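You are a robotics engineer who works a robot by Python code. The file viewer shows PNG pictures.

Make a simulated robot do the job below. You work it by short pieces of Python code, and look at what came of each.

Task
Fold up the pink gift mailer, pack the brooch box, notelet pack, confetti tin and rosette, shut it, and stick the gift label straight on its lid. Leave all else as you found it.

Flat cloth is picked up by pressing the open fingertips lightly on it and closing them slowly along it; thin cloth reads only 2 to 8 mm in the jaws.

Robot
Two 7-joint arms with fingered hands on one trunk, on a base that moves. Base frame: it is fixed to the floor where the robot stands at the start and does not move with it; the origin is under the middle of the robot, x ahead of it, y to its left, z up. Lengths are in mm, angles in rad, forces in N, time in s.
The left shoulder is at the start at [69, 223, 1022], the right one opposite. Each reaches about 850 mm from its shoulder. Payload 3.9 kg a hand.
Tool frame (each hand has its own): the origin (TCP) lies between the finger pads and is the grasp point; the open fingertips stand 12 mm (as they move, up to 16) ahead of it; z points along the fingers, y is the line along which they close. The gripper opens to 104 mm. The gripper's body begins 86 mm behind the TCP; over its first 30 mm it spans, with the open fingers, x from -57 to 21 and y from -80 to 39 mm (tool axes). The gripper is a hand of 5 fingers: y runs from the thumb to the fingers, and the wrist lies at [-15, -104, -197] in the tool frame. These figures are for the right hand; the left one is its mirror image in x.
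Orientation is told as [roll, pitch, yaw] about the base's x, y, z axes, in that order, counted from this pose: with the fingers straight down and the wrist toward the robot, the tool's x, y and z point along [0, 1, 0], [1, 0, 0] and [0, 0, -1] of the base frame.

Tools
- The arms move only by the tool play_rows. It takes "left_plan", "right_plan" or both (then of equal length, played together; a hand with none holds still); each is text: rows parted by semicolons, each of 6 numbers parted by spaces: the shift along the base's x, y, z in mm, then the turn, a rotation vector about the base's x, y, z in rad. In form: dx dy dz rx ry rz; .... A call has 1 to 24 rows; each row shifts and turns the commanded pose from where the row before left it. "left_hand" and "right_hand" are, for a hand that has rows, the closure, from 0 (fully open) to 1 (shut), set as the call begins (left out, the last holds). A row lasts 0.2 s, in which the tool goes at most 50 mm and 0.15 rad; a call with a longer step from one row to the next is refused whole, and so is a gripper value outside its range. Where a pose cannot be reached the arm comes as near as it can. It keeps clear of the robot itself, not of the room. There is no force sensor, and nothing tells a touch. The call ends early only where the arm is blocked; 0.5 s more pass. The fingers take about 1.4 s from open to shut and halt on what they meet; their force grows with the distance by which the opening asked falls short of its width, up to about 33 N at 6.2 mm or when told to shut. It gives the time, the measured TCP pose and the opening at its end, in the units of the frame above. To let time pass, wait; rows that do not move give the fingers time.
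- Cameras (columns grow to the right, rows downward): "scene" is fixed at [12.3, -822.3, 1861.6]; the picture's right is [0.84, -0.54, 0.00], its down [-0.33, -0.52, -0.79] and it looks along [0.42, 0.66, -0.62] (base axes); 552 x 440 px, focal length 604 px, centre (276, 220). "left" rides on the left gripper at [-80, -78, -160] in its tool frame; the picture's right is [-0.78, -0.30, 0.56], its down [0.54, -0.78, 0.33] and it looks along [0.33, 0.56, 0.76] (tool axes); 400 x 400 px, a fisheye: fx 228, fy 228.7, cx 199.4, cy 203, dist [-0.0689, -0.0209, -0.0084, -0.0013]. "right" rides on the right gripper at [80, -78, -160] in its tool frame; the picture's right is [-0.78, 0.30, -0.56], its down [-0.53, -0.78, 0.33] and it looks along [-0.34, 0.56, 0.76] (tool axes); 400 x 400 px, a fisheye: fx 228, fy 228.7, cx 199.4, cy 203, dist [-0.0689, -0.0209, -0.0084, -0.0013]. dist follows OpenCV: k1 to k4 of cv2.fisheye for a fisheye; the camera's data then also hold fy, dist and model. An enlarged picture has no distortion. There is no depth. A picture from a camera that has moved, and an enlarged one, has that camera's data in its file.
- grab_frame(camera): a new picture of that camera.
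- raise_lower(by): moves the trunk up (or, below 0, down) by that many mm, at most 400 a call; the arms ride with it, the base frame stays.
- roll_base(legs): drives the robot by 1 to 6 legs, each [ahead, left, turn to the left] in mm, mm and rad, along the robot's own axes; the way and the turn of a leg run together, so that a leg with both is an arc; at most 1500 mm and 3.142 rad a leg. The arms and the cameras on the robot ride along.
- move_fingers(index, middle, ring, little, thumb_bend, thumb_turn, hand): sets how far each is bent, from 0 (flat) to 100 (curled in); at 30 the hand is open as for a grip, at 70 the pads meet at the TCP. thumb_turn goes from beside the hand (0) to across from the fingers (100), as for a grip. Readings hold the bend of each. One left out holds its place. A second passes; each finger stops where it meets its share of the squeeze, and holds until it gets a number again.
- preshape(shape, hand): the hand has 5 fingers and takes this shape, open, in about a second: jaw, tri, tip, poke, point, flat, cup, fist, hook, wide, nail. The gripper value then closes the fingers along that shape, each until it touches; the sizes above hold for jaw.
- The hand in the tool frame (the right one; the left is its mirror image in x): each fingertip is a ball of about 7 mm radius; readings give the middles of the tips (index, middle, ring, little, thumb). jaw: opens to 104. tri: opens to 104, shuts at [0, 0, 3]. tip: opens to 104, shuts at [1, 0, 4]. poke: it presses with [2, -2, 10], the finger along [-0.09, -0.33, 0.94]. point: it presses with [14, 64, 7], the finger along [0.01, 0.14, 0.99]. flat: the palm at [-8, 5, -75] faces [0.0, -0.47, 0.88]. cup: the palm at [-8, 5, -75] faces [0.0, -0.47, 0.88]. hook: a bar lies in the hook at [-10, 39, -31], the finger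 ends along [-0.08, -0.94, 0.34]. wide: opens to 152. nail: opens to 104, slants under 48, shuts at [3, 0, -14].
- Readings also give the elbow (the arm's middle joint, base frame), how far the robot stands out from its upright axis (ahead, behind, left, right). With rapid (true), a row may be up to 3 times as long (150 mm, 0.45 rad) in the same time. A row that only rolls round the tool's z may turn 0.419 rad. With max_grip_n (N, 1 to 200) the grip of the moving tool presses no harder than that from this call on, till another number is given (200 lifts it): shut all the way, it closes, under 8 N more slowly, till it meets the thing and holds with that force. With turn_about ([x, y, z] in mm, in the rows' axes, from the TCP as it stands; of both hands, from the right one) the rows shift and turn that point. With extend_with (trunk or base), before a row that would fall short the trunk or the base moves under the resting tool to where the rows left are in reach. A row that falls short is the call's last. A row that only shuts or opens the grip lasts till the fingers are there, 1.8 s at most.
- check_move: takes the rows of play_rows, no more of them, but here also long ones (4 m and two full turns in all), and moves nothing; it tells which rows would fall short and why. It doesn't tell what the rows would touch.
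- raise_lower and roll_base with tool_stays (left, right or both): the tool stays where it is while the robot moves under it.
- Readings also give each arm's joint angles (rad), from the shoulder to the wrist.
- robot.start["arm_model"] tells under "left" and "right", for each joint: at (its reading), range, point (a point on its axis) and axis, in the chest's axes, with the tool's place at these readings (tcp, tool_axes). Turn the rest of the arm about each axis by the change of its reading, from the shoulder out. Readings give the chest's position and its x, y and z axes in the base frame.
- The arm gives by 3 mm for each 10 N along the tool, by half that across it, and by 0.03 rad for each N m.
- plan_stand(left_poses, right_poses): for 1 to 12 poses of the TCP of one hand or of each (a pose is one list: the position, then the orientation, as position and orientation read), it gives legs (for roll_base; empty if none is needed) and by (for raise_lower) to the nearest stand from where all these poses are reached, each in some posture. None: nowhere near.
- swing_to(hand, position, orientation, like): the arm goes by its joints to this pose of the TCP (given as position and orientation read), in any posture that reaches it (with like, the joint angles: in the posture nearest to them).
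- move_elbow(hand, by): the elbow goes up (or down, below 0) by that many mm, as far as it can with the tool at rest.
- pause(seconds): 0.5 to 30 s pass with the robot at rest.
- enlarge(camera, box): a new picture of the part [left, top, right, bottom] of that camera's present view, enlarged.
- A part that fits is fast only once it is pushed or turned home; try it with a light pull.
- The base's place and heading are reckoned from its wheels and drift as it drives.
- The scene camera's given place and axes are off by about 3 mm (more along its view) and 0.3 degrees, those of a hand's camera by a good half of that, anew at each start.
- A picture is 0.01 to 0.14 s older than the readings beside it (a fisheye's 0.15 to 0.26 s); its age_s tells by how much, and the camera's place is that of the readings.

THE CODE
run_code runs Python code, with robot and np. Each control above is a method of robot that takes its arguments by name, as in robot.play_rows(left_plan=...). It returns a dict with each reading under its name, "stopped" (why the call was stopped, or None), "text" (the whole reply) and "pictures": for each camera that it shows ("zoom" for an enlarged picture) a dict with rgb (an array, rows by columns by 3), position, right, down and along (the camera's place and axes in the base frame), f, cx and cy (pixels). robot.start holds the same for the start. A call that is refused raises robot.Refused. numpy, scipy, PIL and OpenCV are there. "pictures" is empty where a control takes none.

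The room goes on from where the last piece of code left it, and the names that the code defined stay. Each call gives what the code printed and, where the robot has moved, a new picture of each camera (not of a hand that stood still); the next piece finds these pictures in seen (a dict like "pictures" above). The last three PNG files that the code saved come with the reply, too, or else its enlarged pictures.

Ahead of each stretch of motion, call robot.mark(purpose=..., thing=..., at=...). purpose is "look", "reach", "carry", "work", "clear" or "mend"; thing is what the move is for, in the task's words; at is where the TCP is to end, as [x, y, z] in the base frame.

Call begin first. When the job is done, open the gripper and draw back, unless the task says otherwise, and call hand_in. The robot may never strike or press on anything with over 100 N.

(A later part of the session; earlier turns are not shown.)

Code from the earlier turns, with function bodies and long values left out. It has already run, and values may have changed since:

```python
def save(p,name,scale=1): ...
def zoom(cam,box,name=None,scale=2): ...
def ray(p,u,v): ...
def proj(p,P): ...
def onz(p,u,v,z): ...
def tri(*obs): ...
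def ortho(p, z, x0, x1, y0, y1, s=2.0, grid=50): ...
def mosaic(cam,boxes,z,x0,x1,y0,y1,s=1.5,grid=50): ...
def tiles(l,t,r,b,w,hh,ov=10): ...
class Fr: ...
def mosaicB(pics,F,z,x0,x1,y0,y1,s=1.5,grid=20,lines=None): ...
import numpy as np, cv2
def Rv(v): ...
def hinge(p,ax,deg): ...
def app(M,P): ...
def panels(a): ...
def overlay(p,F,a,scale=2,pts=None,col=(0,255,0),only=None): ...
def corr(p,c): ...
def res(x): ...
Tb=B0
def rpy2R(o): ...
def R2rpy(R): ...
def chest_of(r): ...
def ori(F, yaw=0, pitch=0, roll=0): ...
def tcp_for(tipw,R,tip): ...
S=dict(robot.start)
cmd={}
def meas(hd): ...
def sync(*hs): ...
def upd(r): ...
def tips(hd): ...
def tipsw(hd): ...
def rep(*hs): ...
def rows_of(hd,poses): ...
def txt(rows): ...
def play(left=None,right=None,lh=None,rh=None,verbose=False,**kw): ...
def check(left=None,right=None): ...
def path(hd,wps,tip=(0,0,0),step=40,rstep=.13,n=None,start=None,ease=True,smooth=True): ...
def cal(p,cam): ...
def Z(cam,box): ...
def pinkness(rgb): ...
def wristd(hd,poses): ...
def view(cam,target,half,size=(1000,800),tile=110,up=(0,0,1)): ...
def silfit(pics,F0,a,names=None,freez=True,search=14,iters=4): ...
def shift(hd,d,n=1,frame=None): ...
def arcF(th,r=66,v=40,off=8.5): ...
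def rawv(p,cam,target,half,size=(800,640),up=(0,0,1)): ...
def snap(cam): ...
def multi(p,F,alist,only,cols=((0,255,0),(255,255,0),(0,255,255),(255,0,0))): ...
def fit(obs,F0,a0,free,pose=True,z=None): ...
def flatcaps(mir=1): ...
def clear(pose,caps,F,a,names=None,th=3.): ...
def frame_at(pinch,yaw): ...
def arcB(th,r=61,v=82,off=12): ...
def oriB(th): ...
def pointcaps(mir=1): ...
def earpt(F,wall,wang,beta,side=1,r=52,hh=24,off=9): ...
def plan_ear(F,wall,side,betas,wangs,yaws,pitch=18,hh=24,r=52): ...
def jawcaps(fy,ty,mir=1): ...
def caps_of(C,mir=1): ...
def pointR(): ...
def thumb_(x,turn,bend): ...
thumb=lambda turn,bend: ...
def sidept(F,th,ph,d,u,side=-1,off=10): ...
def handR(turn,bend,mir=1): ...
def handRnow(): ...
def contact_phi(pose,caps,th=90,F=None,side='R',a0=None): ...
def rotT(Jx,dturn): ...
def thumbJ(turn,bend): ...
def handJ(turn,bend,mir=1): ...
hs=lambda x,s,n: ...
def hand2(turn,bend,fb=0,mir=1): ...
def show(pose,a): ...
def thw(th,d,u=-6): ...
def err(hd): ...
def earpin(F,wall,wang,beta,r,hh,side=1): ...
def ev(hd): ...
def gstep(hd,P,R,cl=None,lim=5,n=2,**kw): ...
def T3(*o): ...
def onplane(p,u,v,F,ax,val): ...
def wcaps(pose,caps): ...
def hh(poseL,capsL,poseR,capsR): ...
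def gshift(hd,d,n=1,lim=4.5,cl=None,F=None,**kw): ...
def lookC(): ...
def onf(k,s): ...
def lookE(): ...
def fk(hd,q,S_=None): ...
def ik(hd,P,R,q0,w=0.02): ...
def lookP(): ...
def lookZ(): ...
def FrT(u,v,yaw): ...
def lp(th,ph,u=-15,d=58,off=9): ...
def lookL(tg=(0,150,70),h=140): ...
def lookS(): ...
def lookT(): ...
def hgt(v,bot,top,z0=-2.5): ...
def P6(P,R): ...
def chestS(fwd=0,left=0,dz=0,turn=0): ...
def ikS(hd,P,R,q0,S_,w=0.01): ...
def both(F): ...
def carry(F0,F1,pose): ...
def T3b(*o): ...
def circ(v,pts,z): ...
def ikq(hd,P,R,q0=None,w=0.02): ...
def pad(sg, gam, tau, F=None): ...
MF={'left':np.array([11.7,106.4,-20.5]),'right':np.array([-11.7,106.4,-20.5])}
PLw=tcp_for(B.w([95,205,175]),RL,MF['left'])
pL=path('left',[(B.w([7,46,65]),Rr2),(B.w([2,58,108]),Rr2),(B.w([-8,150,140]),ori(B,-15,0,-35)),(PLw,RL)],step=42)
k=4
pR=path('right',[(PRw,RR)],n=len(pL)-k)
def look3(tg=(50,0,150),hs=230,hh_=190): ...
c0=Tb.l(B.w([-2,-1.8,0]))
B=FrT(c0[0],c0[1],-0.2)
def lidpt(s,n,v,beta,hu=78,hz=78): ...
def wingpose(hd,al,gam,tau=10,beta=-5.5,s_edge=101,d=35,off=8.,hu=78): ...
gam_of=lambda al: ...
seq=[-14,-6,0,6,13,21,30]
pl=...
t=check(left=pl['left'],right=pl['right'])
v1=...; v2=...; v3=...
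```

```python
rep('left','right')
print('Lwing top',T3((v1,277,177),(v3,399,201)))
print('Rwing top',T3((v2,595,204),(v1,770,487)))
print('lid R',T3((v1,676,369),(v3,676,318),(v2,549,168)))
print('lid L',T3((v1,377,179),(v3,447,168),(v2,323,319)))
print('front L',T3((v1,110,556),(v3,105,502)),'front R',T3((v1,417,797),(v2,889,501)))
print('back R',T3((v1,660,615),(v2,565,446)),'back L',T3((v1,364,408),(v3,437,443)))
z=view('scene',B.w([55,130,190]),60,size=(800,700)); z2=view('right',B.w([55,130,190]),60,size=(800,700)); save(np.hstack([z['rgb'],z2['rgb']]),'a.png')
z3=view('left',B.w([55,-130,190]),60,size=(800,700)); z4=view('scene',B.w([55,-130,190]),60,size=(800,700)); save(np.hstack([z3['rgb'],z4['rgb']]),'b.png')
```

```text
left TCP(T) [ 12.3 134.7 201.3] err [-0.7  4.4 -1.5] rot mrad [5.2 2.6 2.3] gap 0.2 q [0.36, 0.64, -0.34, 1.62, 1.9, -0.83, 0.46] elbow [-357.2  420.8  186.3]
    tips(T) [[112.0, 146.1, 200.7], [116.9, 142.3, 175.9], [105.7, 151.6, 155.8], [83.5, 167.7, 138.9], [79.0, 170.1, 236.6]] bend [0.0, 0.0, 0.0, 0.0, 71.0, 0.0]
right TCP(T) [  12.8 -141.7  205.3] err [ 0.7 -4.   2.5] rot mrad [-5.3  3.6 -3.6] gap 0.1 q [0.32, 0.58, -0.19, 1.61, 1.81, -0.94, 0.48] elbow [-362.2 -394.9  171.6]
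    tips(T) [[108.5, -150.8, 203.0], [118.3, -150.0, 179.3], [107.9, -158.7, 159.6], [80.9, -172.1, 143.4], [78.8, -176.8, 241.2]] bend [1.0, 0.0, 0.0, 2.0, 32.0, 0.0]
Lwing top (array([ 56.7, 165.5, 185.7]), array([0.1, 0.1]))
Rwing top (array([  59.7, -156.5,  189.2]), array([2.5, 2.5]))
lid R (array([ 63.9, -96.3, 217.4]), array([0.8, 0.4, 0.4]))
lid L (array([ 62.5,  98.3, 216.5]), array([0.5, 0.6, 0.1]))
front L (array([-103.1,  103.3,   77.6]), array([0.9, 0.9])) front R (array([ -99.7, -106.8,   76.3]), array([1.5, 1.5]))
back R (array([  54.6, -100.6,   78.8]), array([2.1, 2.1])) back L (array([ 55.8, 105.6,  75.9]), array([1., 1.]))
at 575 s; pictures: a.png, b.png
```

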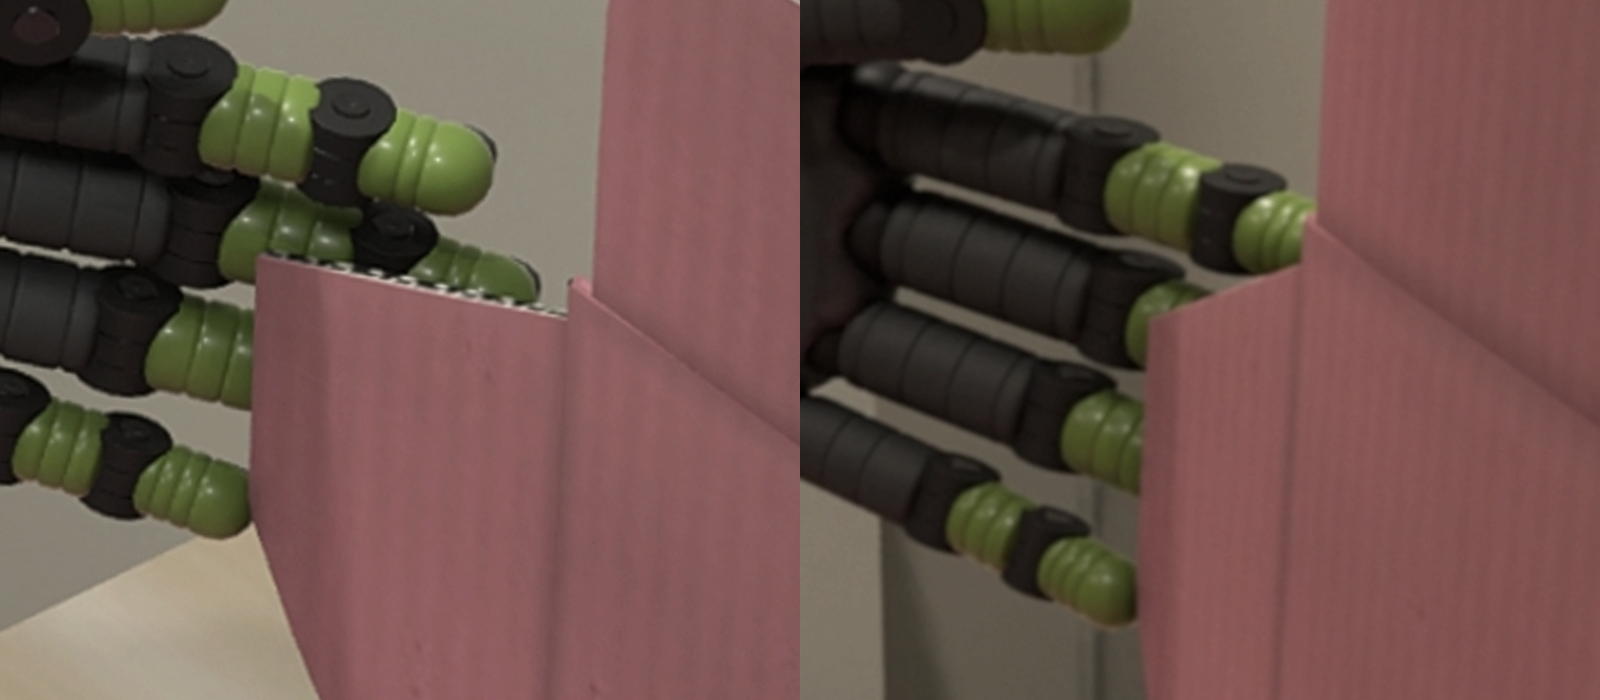

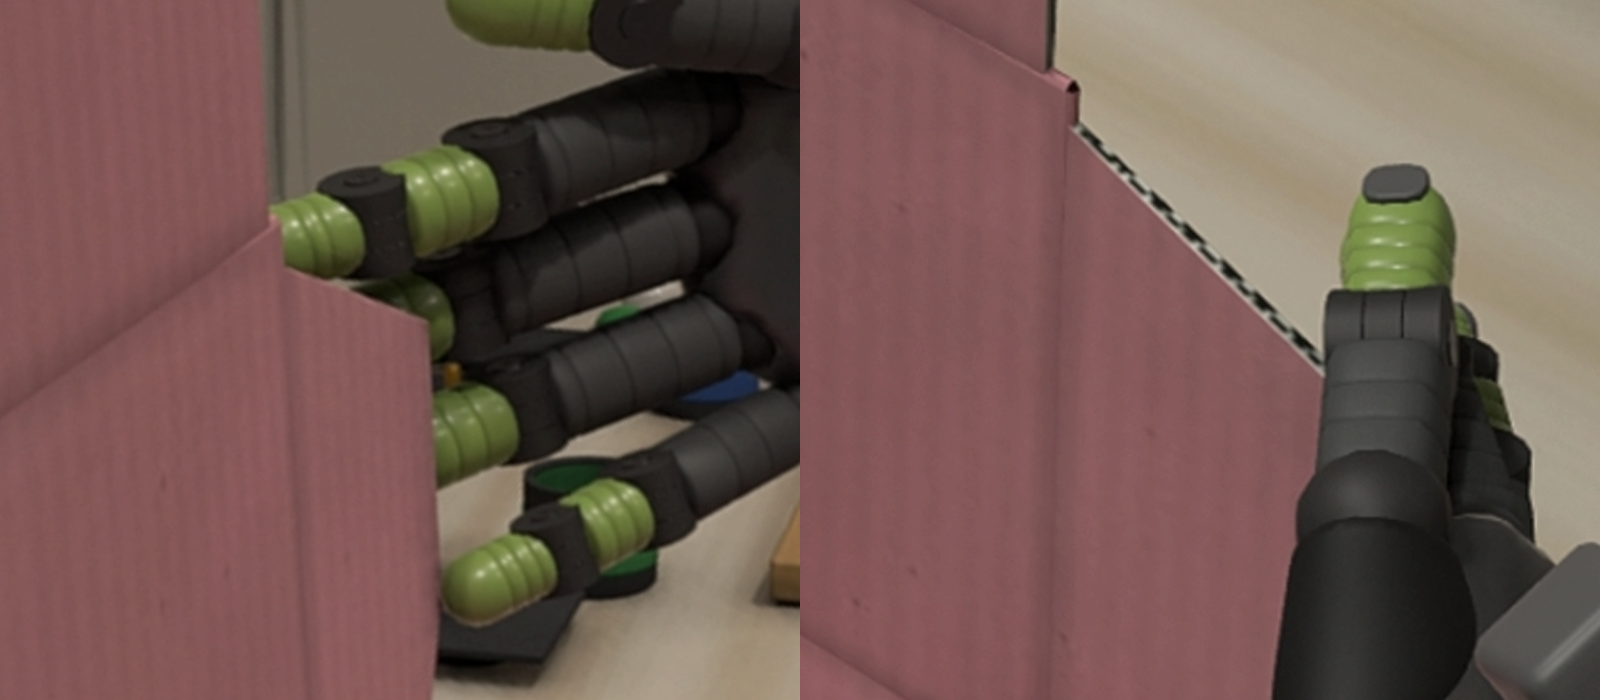

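```python
def padto(hd,tip,gam,tau=10):
    sg=1 if hd=='left' else -1; R=pad(sg,gam,tau)[0]; return tcp_for(B.w([tip[0],sg*tip[1],tip[2]]),R,MF[hd]),R
wp=[((86,141,175),33),((82,139,175),30),((74,136,175),28),((68,134,175),27)]
pl={hd:[padto(hd,*w) for w in wp] for hd in ('left','right')}
r=play(left=pl['left'],right=pl['right']); rep('left','right')
v1,v3,v2=look3((20,0,150))
```

```text
left TCP(T) [ -3.9 107.8 202.9] err [-0.2  1.5  0.8] rot mrad [5.8 2.4 3.8] gap 0.2 q [0.26, 0.7, -0.42, 1.83, 1.68, -0.52, 0.71] elbow [-383.2  433.4  189.2]
    tips(T) [[92.9, 134.0, 202.4], [98.4, 130.9, 177.6], [86.2, 137.1, 159.0], [61.6, 148.8, 140.1], [56.7, 152.7, 238.4]] bend [0.0, 0.0, 0.0, 1.0, 71.0, 0.0]
right TCP(T) [  -5.8 -115.   202.1] err [-1.4 -1.4 -0. ] rot mrad [-6.8  1.4 -3.9] gap 0.1 q [0.18, 0.58, -0.22, 1.83, 1.6, -0.7, 0.7] elbow [-404.2 -393.2  162.5]
    tips(T) [[87.0, -138.1, 201.7], [97.1, -140.1, 177.7], [82.7, -143.2, 157.8], [60.3, -160.4, 139.9], [54.1, -159.4, 238.2]] bend [1.0, 0.0, 3.0, 0.0, 32.0, 0.0]
at 576 s; pictures: scene, right, left, a.png, b.png, c.png
```

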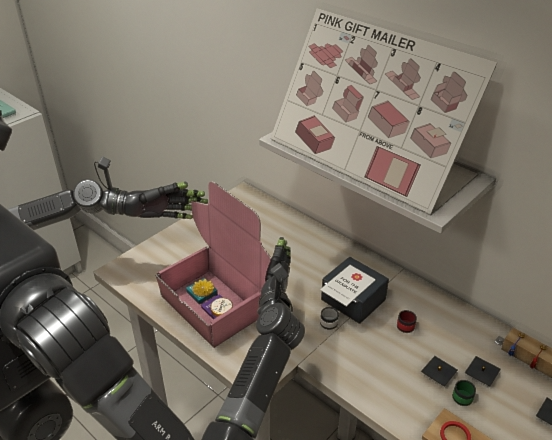

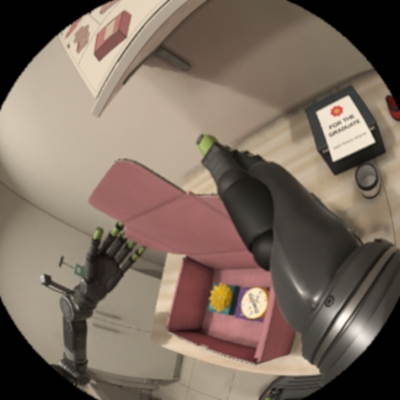

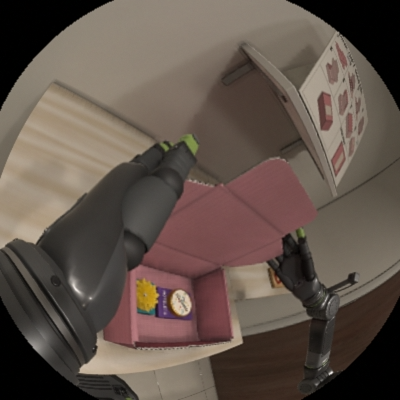

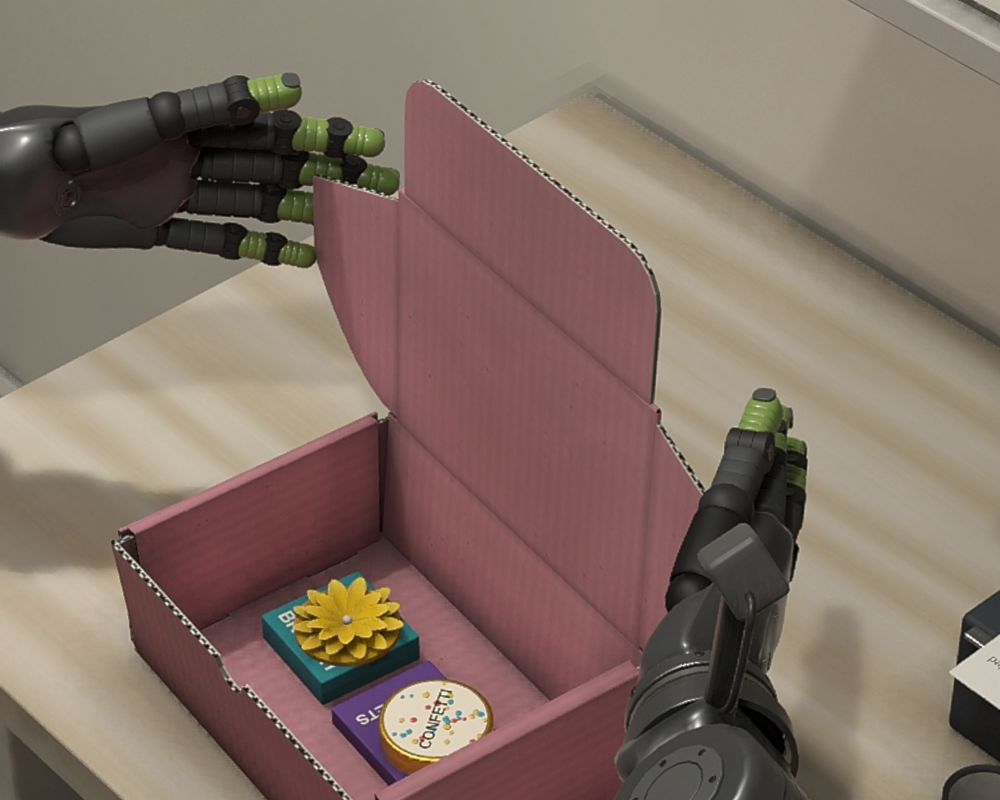

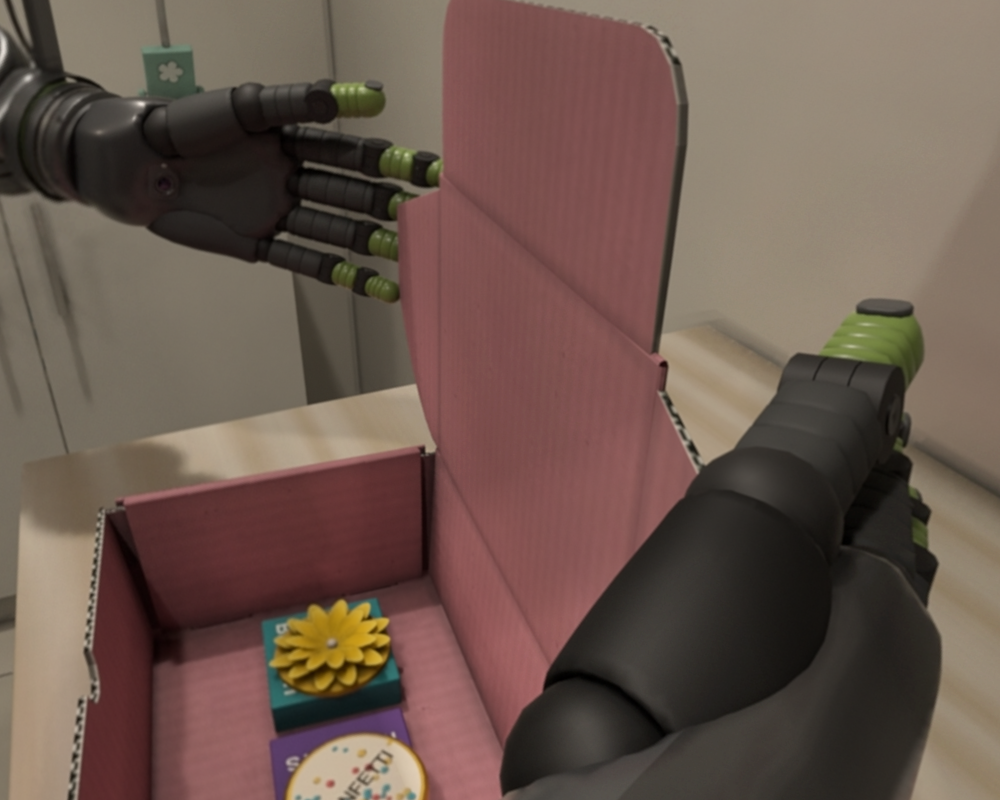

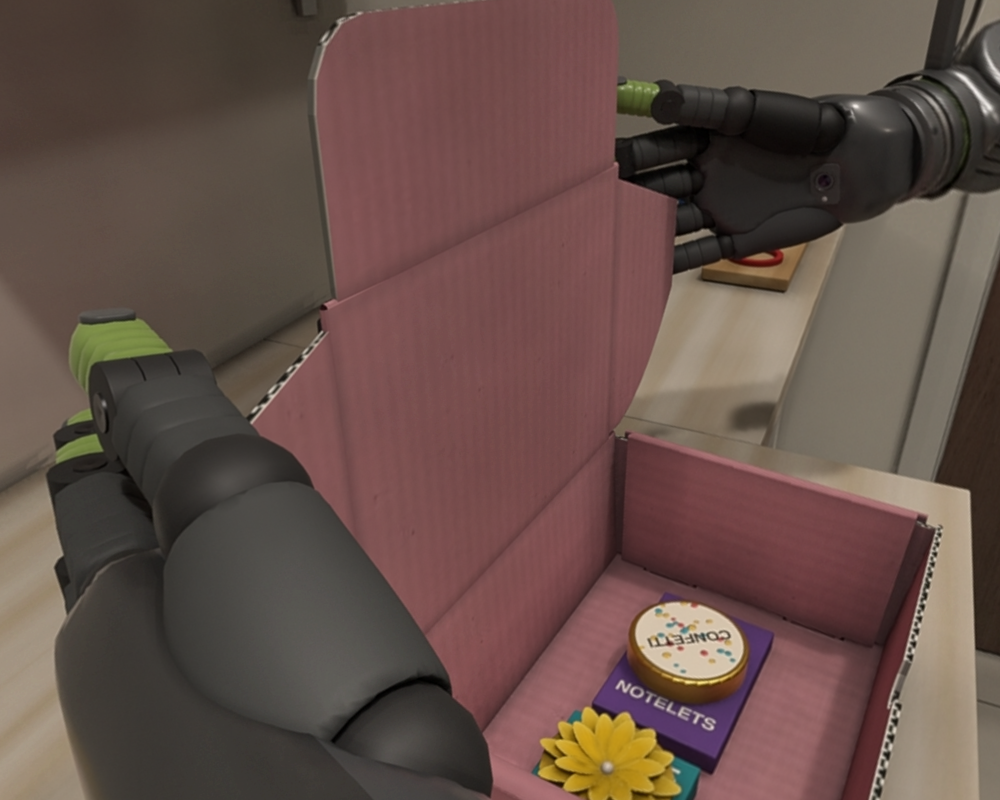

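```python
pts=dict(Lw=T3((v1,314,178),(v3,399,205)),lidR=T3((v1,657,408),(v3,664,360),(v2,617,163)),lidL=T3((v1,401,191),(v2,324,306)),fL=T3((v1,113,542),(v3,102,509)),bL=T3((v1,391,414),(v3,436,450)))
for k,v in pts.items(): print(k,v)
print('Rw',onplane(v2,676,198,B,2,187),'fR',onplane(v2,940,526,B,2,77),'bR',onplane(v2,615,432,B,2,79))
print(B.l(tipsw('left')).round(0).tolist(),B.l(tipsw('right')).round(0).tolist())
```

```text
Lw (array([ 34.9, 152.5, 184.9]), array([0.8, 0.8]))
lidR (array([  13.3, -108.2,  216.8]), array([0.9, 1.1, 0.4]))
lidL (array([ 33.6,  84. , 216.6]), array([0.3, 0.3]))
fL (array([-129.2,  106.1,   77.4]), array([1.6, 1.6]))
bL (array([27.2, 90. , 77.5]), array([2., 2.]))
Rw [   1.1 -174.   187. ] fR [-147.4  -98.4   77. ] bR [   6.8 -113.3   79. ]
[[61.0, 138.0, 201.0], [67.0, 135.0, 177.0], [55.0, 141.0, 158.0], [30.0, 153.0, 139.0], [25.0, 157.0, 237.0]] [[56.0, -134.0, 201.0], [67.0, -136.0, 177.0], [52.0, -139.0, 157.0], [30.0, -157.0, 139.0], [24.0, -156.0, 237.0]]
at 576 s; pictures: none, as the robot has not moved
```

```python
c0=Tb.l(B.w([-59.6,-4,0])); Bc=FrT(c0[0],c0[1],-5.7); print(c0)
robot.mark(purpose='mend',thing='gift mailer: slide it back from the table edge',at=[float(x) for x in Bc.w([-77,5,56])])
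RLh=ori(B,0,0,-85)
pL=path('left',[(cmd['left'][0]+B.R@np.array([8,45,0]),cmd['left'][1]),(B.w([10,215,180]),RLh)],n=4)
pR=path('right',[(cmd['right'][0]+B.R@np.array([0,-45,0]),cmd['right'][1]),(B.w([-70,-200,195]),cmd['right'][1])],n=4)
t=check(left=pL,right=pR)
if 'every row' in t['text']:
    r=play(left=pL,right=pR)
    r=upd(robot.preshape(shape='jaw',hand='right')); r=upd(robot.preshape(shape='jaw',hand='left'))
    Rf=ori(Bc,0,0)
    pR=path('right',[(B.w([-120,-120,165]),ori(B,0,0,50)),(Bc.w([-82,-5,125]),ori(Bc,0,0,8)),(Bc.w([-80,5,100]),Rf)],step=42)
    print(wristd('right',pR)); t=check(right=pR)
    if 'every row' in t['text']:
        r=play(right=pR,rh=0.58); rep('left','right')
        v1,v3,v2=look3((-60,0,80),200,170)
```

```text
[-28.6  -7.6   1. ]
every row is in reach
left fingertips at the last pose, as now bent (base frame): [[525.0, 407.0, 977.0], [536.0, 405.0, 954.0], [525.0, 410.0, 933.0], [501.0, 416.0, 911.0], [481.0, 415.0, 1007.0]]
right fingertips at the last pose, as now bent (base frame): [[566.0, -61.0, 978.0], [575.0, -60.0, 954.0], [562.0, -67.0, 934.0], [545.0, -89.0, 916.0], [541.0, -92.0, 1014.0]]
[412, 390, 367, 346, 325, 306, 289, 280, 282, 295, 316, 343, 359]
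every row is in reach
right fingertips at the last pose, as now bent (base frame): [[407.0, 135.0, 881.0], [410.0, 119.0, 881.0], [412.0, 103.0, 884.0], [413.0, 87.0, 903.0], [291.0, 110.0, 881.0]]
left TCP(T) [ 41.  213.7 181.9] err [-0.7  2.5  0.9] rot mrad [-5.5  5.   1.4] gap 102.9 q [0.31, 0.6, -0.16, 1.42, 2.04, -0.9, 0.11] elbow [-366.   410.6  178.1]
    tips(T) [[96.5, 210.0, 186.7], [101.6, 210.8, 170.0], [101.4, 216.3, 153.0], [95.7, 234.3, 141.2], [-17.7, 211.6, 181.8]] bend [32.0, 30.0, 30.0, 32.0, 30.0, 97.0]
right TCP(T) [-107.5    4.3   99.5] err [ 0.2 -1.  -1.5] rot mrad [-0.3 -3.  -0.6] gap 44.9 q [0.56, 0.18, -1.06, 2.07, -0.03, -1.91, 1.14] elbow [-283.5 -261.3  160.5]
    tips(T) [[-78.2, 7.9, 95.9], [-79.6, -9.5, 95.4], [-79.9, -25.4, 97.7], [-81.3, -41.5, 111.5], [-137.5, 6.8, 96.1]] bend [53.0, 53.0, 53.0, 53.0, 52.0, 100.0]
at 584 s; pictures: scene, right, left, a.png, b.png, c.png
```

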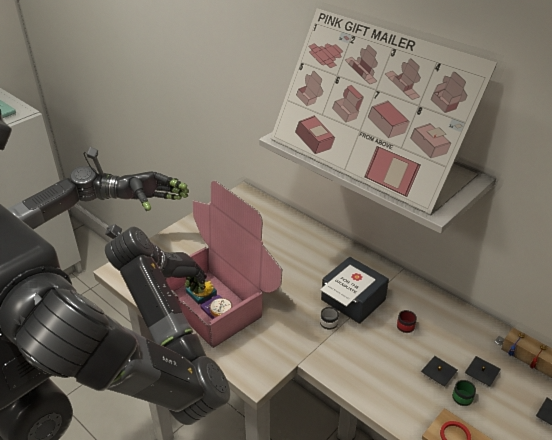

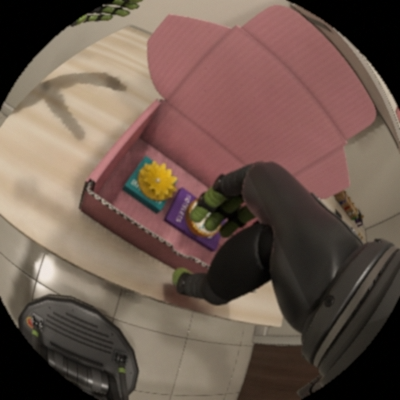

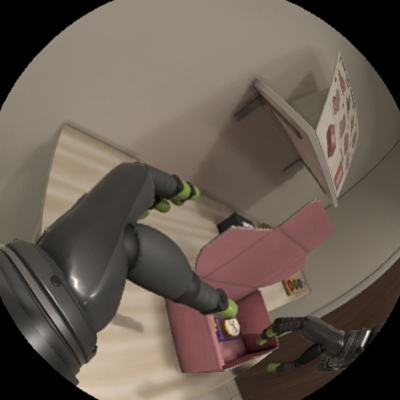

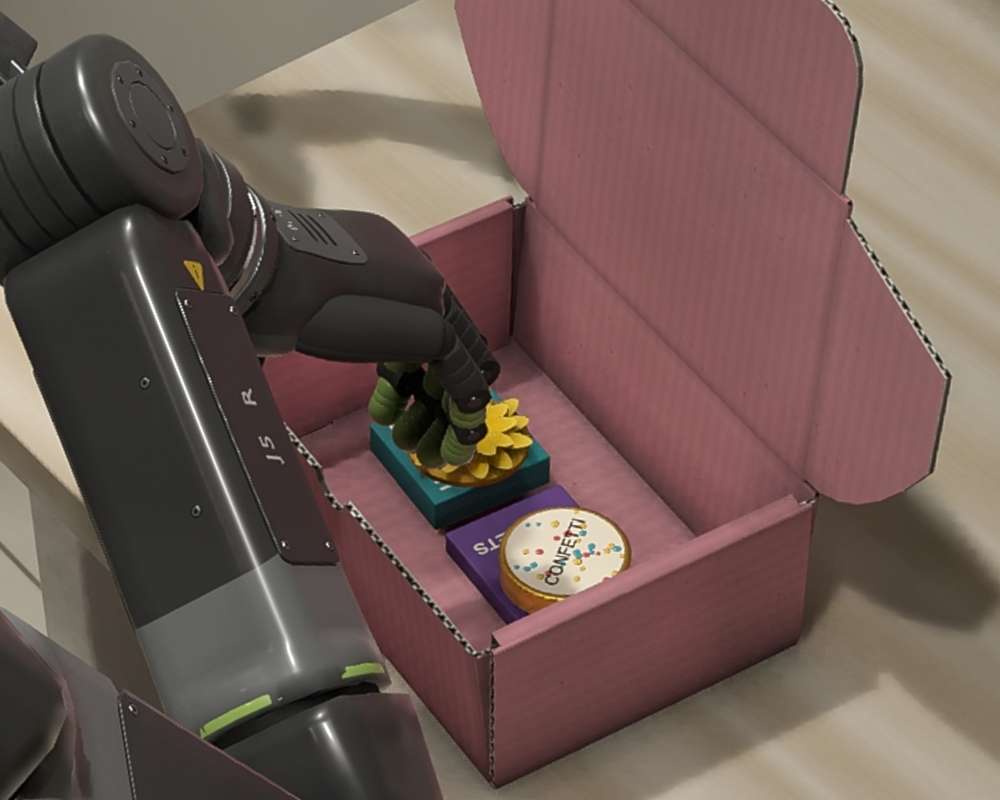

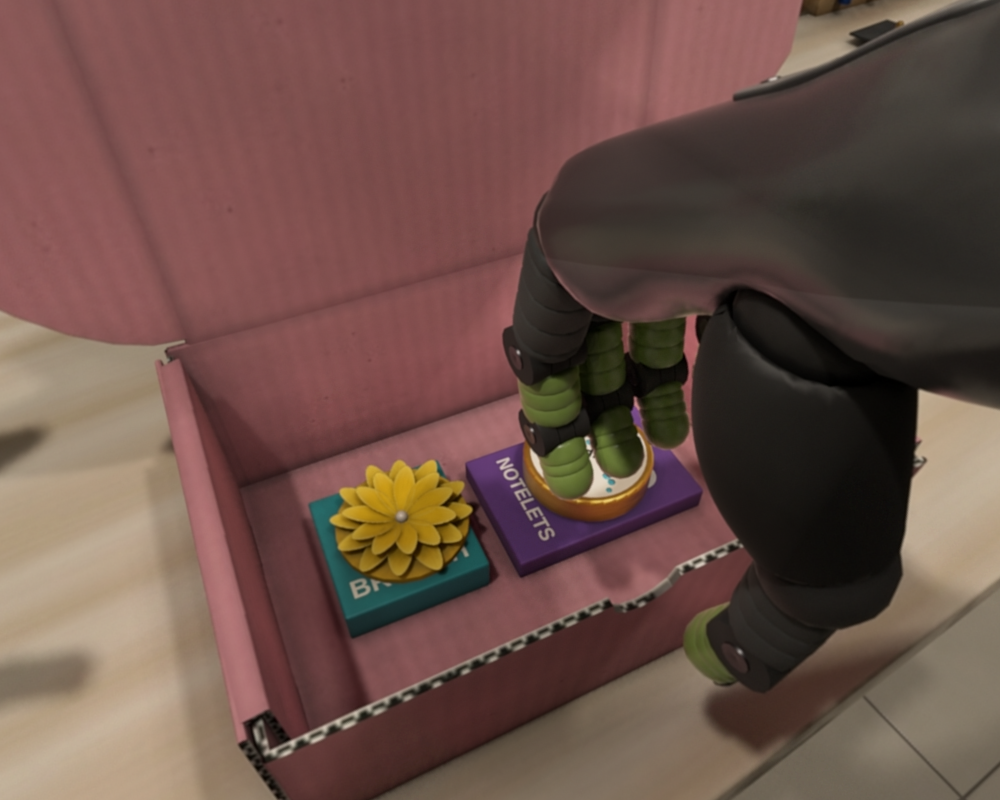

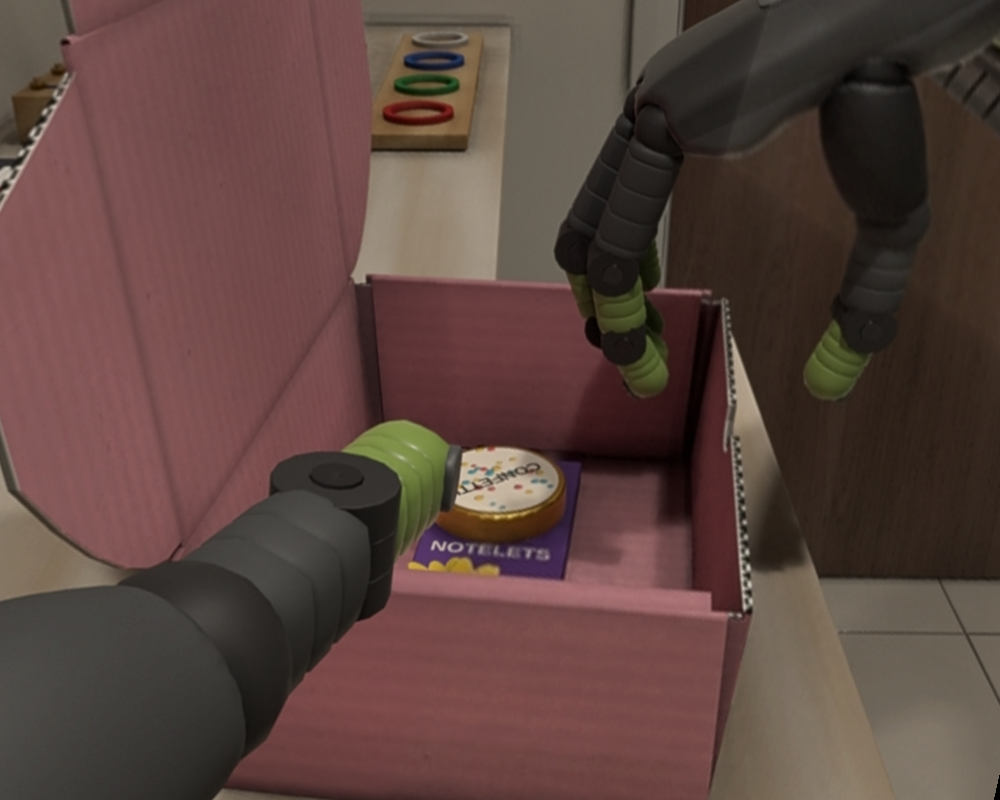

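```python
r=play(right=path('right',[(Bc.w([-77,5,56]),Rf)],n=2),rh=0.66)
r=play(right=[cmd['right']]*2,rh=1.0,max_grip_n=12); print(ev('right'),S['right_finger_gap'])
Fs=[FrT(-28.6+(36+28.6)*t,-7.6+3.6*t,-5.7*(1-t)) for t in [0.08,0.28,0.52,0.76,0.93,1.0]]
pR=[carry(Bc,F,cmd['right']) for F in Fs]
r=play(right=pR); print(ev('right'),S['right_finger_gap']); B=Fs[-1]
v1,v3,v2=look3((20,0,130),230,190)
```

```text
[ 0.4 -1.1 -0.1] 0.3
[ 0.2 -1.4 -0.2] 0.1
at 589 s; pictures: scene, right, a.png, b.png, c.png
```

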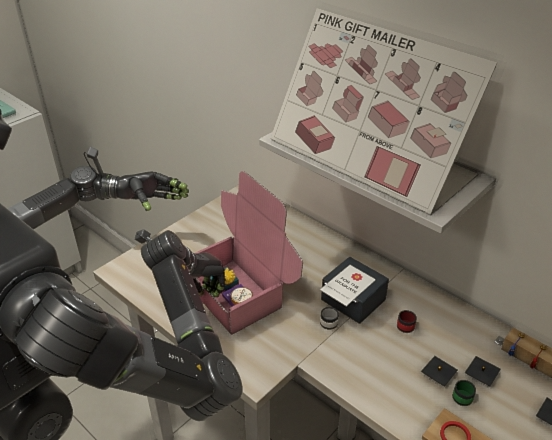

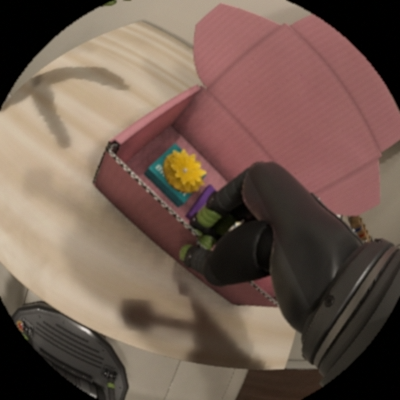

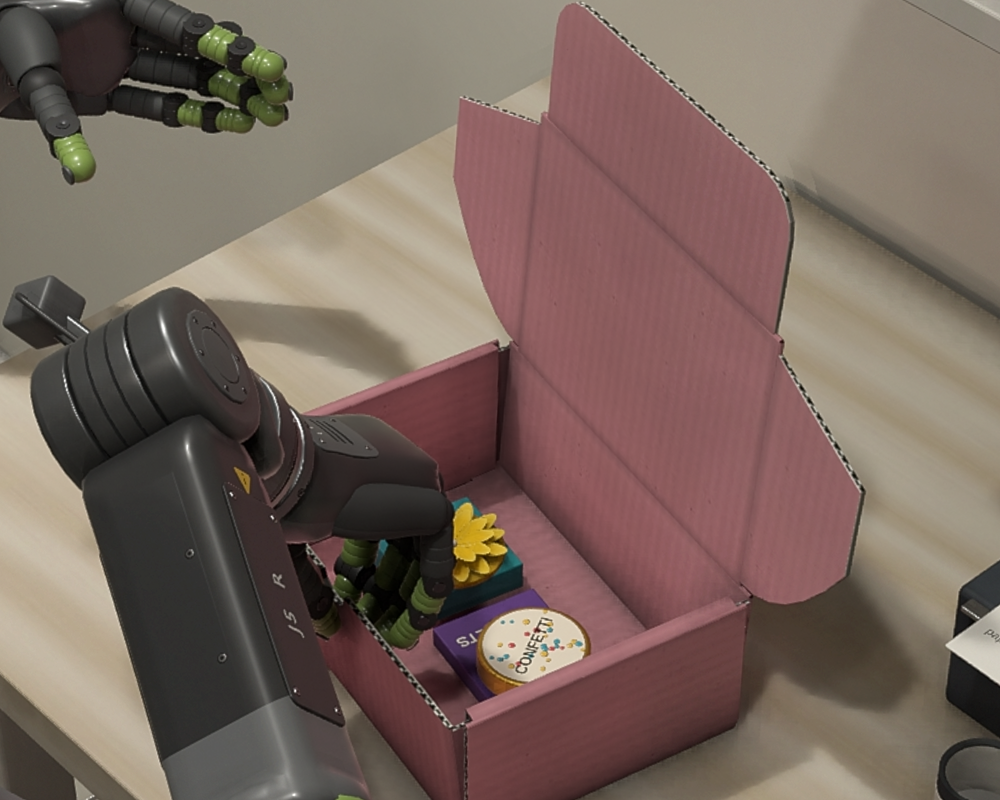

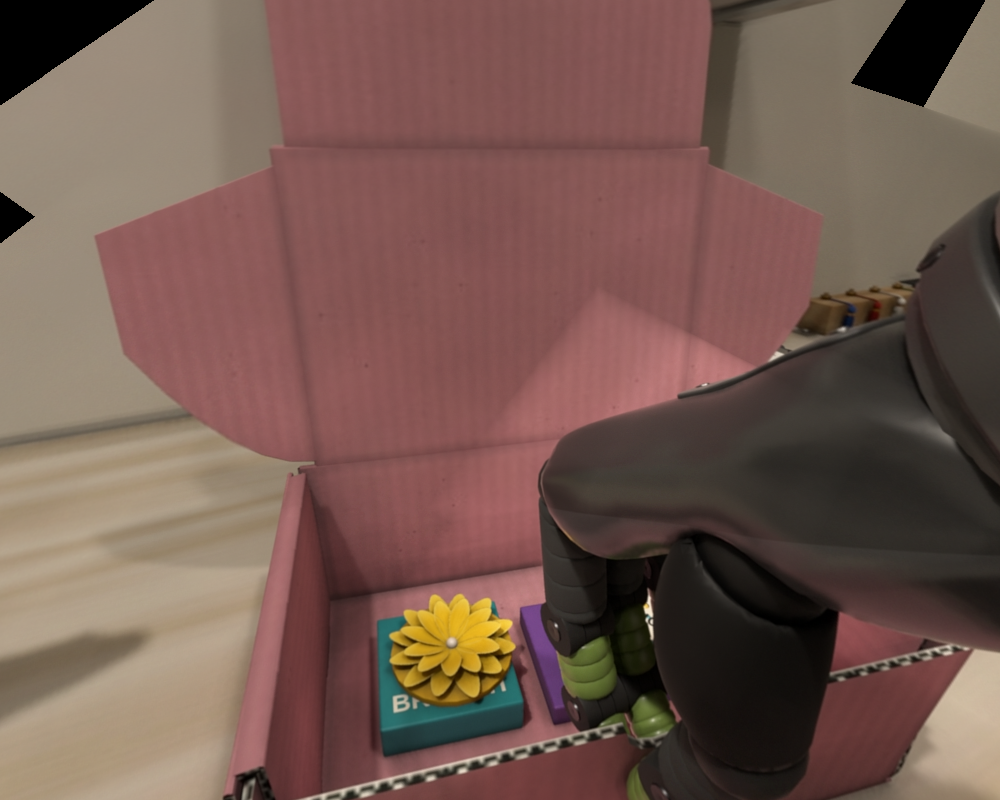

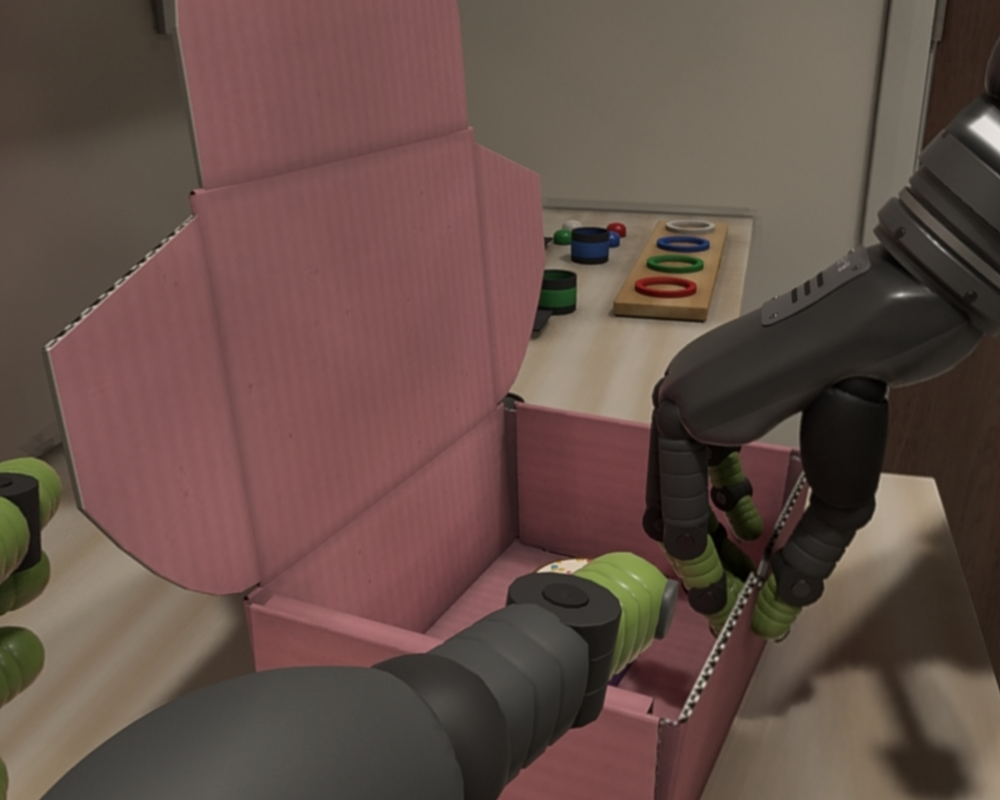

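```python
pts=dict(Lw=T3((v1,460,97),(v3,96,238),(v2,46,348)),Rw=T3((v1,864,490),(v3,823,215),(v2,540,177)),lidR=T3((v1,781,338),(v3,709,147),(v2,471,127)),lidL=T3((v1,543,114),(v3,270,146),(v2,193,192)),bL=T3((v1,514,342),(v3,308,464),(v2,258,585)),bR=T3((v1,745,585),(v2,503,402)),fR=T3((v1,455,728),(v2,805,478)),fL=T3((v3,232,815),(v2,680,722)))
for k,v in pts.items(): print(k,v)
print('bottom',onplane(v1,737,725,B,2,-2.5))
def setB(pts,keys=('lidL','lidR'),hu=78):
    global B
    L_,R_=pts['bL'][0],pts['bR'][0]; l2,r2=pts[keys[0]][0],pts[keys[1]][0]
    d=(l2-r2); yaw=-np.degrees(np.arctan2(d[0],d[1])); m=(L_+R_)/2; m[1]=((l2+r2)/2)[1]-np.tan(np.radians(yaw))*(((l2+r2)/2)[0]-m[0])
    c=m-hu*np.array([np.cos(np.radians(yaw)),np.sin(np.radians(yaw)),0]); c0=Tb.l(B.w(c)); y0=np.degrees(np.arctan2(*(Tb.R.T@B.R[:,0])[[1,0]]))
    Bn=FrT(c0[0],c0[1],y0+yaw); print('B',c0[:2].round(1),round(y0+yaw,1)); 
    for k,v in pts.items(): print(' ',k,Bn.l(B.w(v[0])).round(1))
    B=Bn
pts.pop('fL'); setB(pts,hu=76.5)
```

```text
Lw (array([113.7, 130.8, 185.5]), array([1.6, 1.8, 1. ]))
Rw (array([  46.9, -195.2,  186. ]), array([3.1, 1.4, 2.8]))
lidR (array([  65.2, -128.4,  218. ]), array([2.3, 1.8, 1.9]))
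lidL (array([104.2,  62.3, 217.1]), array([0.7, 1.5, 1.5]))
bL (array([91.5, 68.6, 80.5]), array([1.5, 1.4, 1.5]))
bR (array([  51.7, -128.1,   80.7]), array([2.3, 2.3]))
fR (array([-97.4, -96.9,  68.6]), array([3., 3.]))
fL (array([-58.9, 105.3,  76.3]), array([1.4, 1.4]))
bottom [  49.  -133.4   -2.5]
B [ 32.7 -19. ] -11.6
  Lw [ 85.5 166.3 185.5]
  Rw [  85.3 -166.4  186. ]
  lidR [ 89.9 -97.3 218. ]
  lidL [ 89.9  97.3 217.1]
  bL [ 76.2 101.   80.5]
  bR [ 76.6 -99.7  80.7]
  fR [-75.7 -99.   68.6]
at 589 s; pictures: none, as the robot has not moved
```

```python
MJ={'left':np.array([11.,59,4]),'right':np.array([-11.,59,4])}
def push(hd,al,w=45,s=85,beta=-5.5,o=8.5,hu=78,yaw=0,roll=85,extra=(0,0,0)):
    sg=1 if hd=='left' else -1; a_=np.radians(al); R=ori(B,sg*yaw,0,-sg*roll)
    tip=lidpt(s,w*np.sin(a_)-o*np.cos(a_),sg*(98+w*np.cos(a_)+o*np.sin(a_)),beta,hu)+np.array(extra)*[1,sg,1]
    return tcp_for(B.w(tip),R,MJ[hd]),R
Rt=ori(B,6,-22)
robot.mark(purpose='reach',thing='gift mailer: steady the lid by its tuck flap',at=[float(x) for x in B.w([92,38,244])])
P0,R0=cmd['right']
pR=path('right',[(P0+[0,0,45],R0),(B.w([-40,25,210]),ori(B,8,-15)),(B.w([30,36,300]),Rt),(B.w([85,38,318]),Rt),(B.w([94,38,300]),Rt)],step=44)
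pL=path('left',[push('left',0,extra=(8,55,0)),push('left',0,extra=(7,0,0))],n=len(pR))
print(len(pR),wristd('right',pR),wristd('left',pL)); t=check(right=pR,left=pL)
if 'every row' in t['text']:
    r=play(right=[cmd['right']]*2,rh=0.62,max_grip_n=200); print(S['right_finger_gap'])
    r=play(right=pR,left=pL); rep('left','right')
    v1,v3,v2=look3((90,70,230),170,130)
```

```text
10 [411, 395, 387, 387, 392, 404, 420, 444, 474, 480] [519, 541, 561, 578, 591, 598, 594, 588, 580, 576]
every row is in reach
left fingertips at the last pose, as now bent (base frame): [[578.0, 282.0, 962.0], [583.0, 284.0, 945.0], [583.0, 289.0, 928.0], [577.0, 308.0, 916.0], [465.0, 277.0, 956.0]]
right fingertips at the last pose, as now bent (base frame): [[589.0, 183.0, 1083.0], [589.0, 167.0, 1081.0], [591.0, 151.0, 1086.0], [587.0, 135.0, 1096.0], [576.0, 177.0, 1078.0]]
37.9
left TCP(T) [102.2 115.5 174.4] err [-1.4 -0.   0.3] rot mrad [-7.9  3.6  3.6] gap 102.0 q [0.65, 0.36, -0.32, 1.0, 1.97, -1.07, -0.01] elbow [-265.8  338.9  195.6]
    tips(T) [[158.9, 101.0, 180.1], [161.1, 100.8, 162.7], [162.0, 106.2, 145.7], [159.9, 124.8, 133.8], [44.2, 124.8, 174.1]] bend [30.0, 30.0, 30.0, 32.0, 30.0, 97.0]
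right TCP(T) [132.7  -1.1 302.1] err [ 0.4 -0.5  1.1] rot mrad [-1.8  0.2  0.2] gap 38.0 q [1.11, 0.08, -0.88, 1.56, 0.05, -1.61, 0.92] elbow [-164.5 -228.2  293.5]
    tips(T) [[158.8, 2.7, 308.2], [157.9, -14.6, 308.2], [154.6, -29.7, 312.4], [152.1, -44.6, 324.3], [107.8, 2.8, 289.7]] bend [55.0, 55.0, 55.0, 54.0, 55.0, 100.0]
at 594 s; pictures: scene, right, left, a.png, b.png, c.png
```

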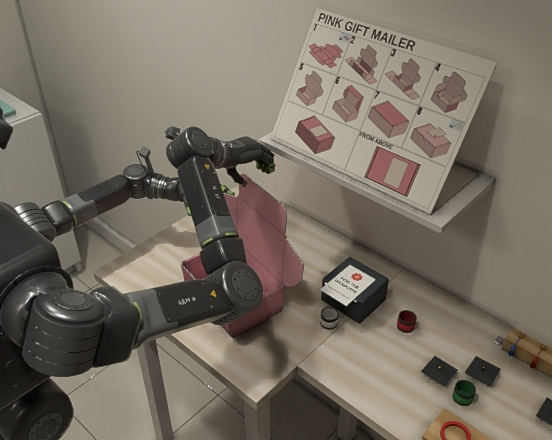

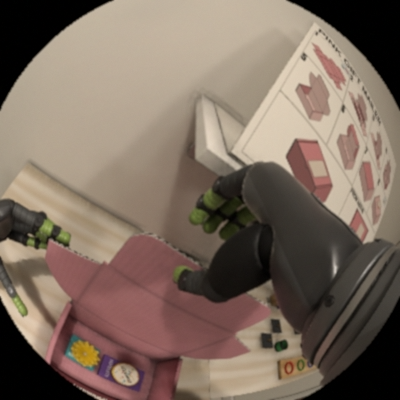

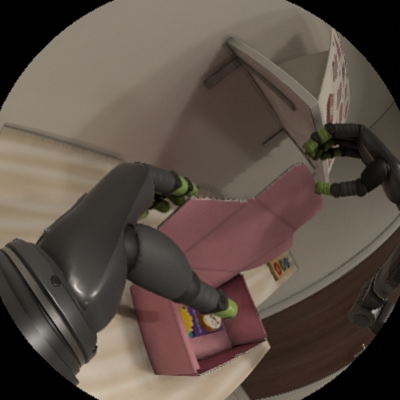

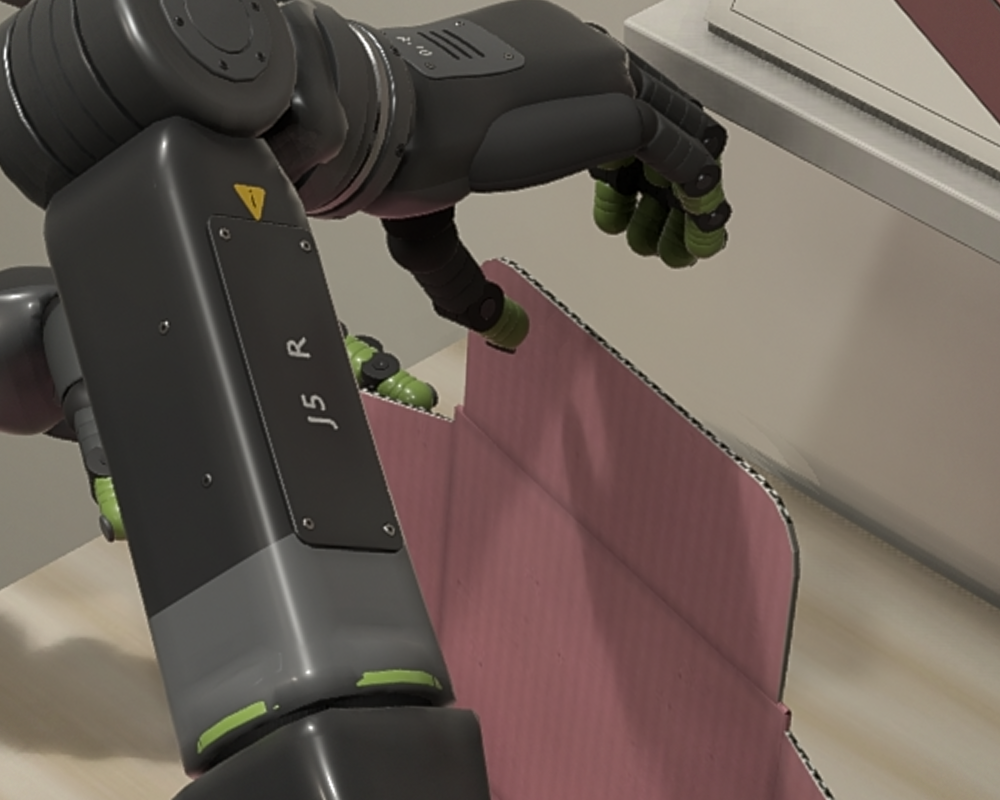

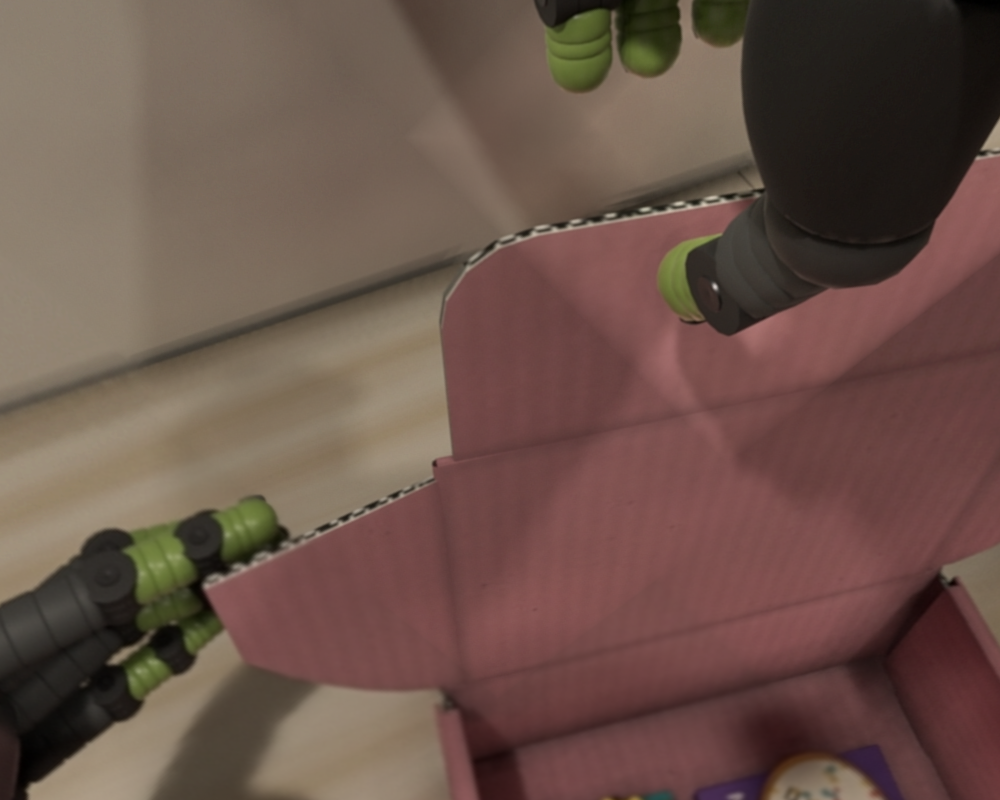

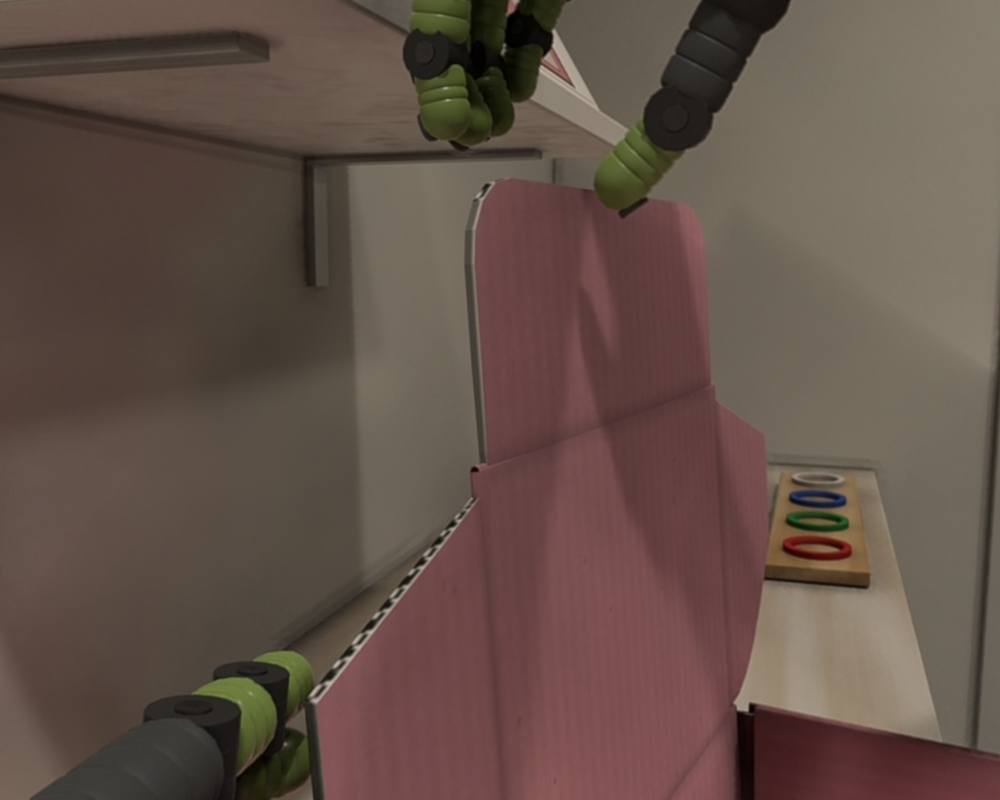

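```python
Rt=ori(B,6,-12)
r=play(right=path('right',[(B.w([92,38,242]),Rt)],n=3),rh=0.68)
r=play(right=[cmd['right']]*2,rh=1.0,max_grip_n=200); print(ev('right'),S['right_finger_gap'],B.l(tipsw('right')).round(0).tolist())
robot.mark(purpose='work',thing='gift mailer: fold the left lid wing',at=[float(x) for x in push('left',105)[0]])
r=play(left=[push('left',al) for al in (0,12,25,38)]); print(ev('left'),ev('right'),B.l(tipsw('left')).round(0).tolist())
v1,v3,v2=look3((60,70,170),170,150)
```

```text
[ 2.2 -1.   0.6] 0.0 [[98.0, 44.0, 240.0], [98.0, 28.0, 241.0], [98.0, 10.0, 243.0], [99.0, -6.0, 255.0], [86.0, 38.0, 239.0]]
[-1.2  1.4 -0.4] [-0.8  0.3  0. ] [[63.0, 141.0, 182.0], [65.0, 140.0, 164.0], [65.0, 146.0, 147.0], [61.0, 165.0, 134.0], [-54.0, 140.0, 175.0]]
at 600 s; pictures: scene, right, left, a.png, b.png, c.png
```

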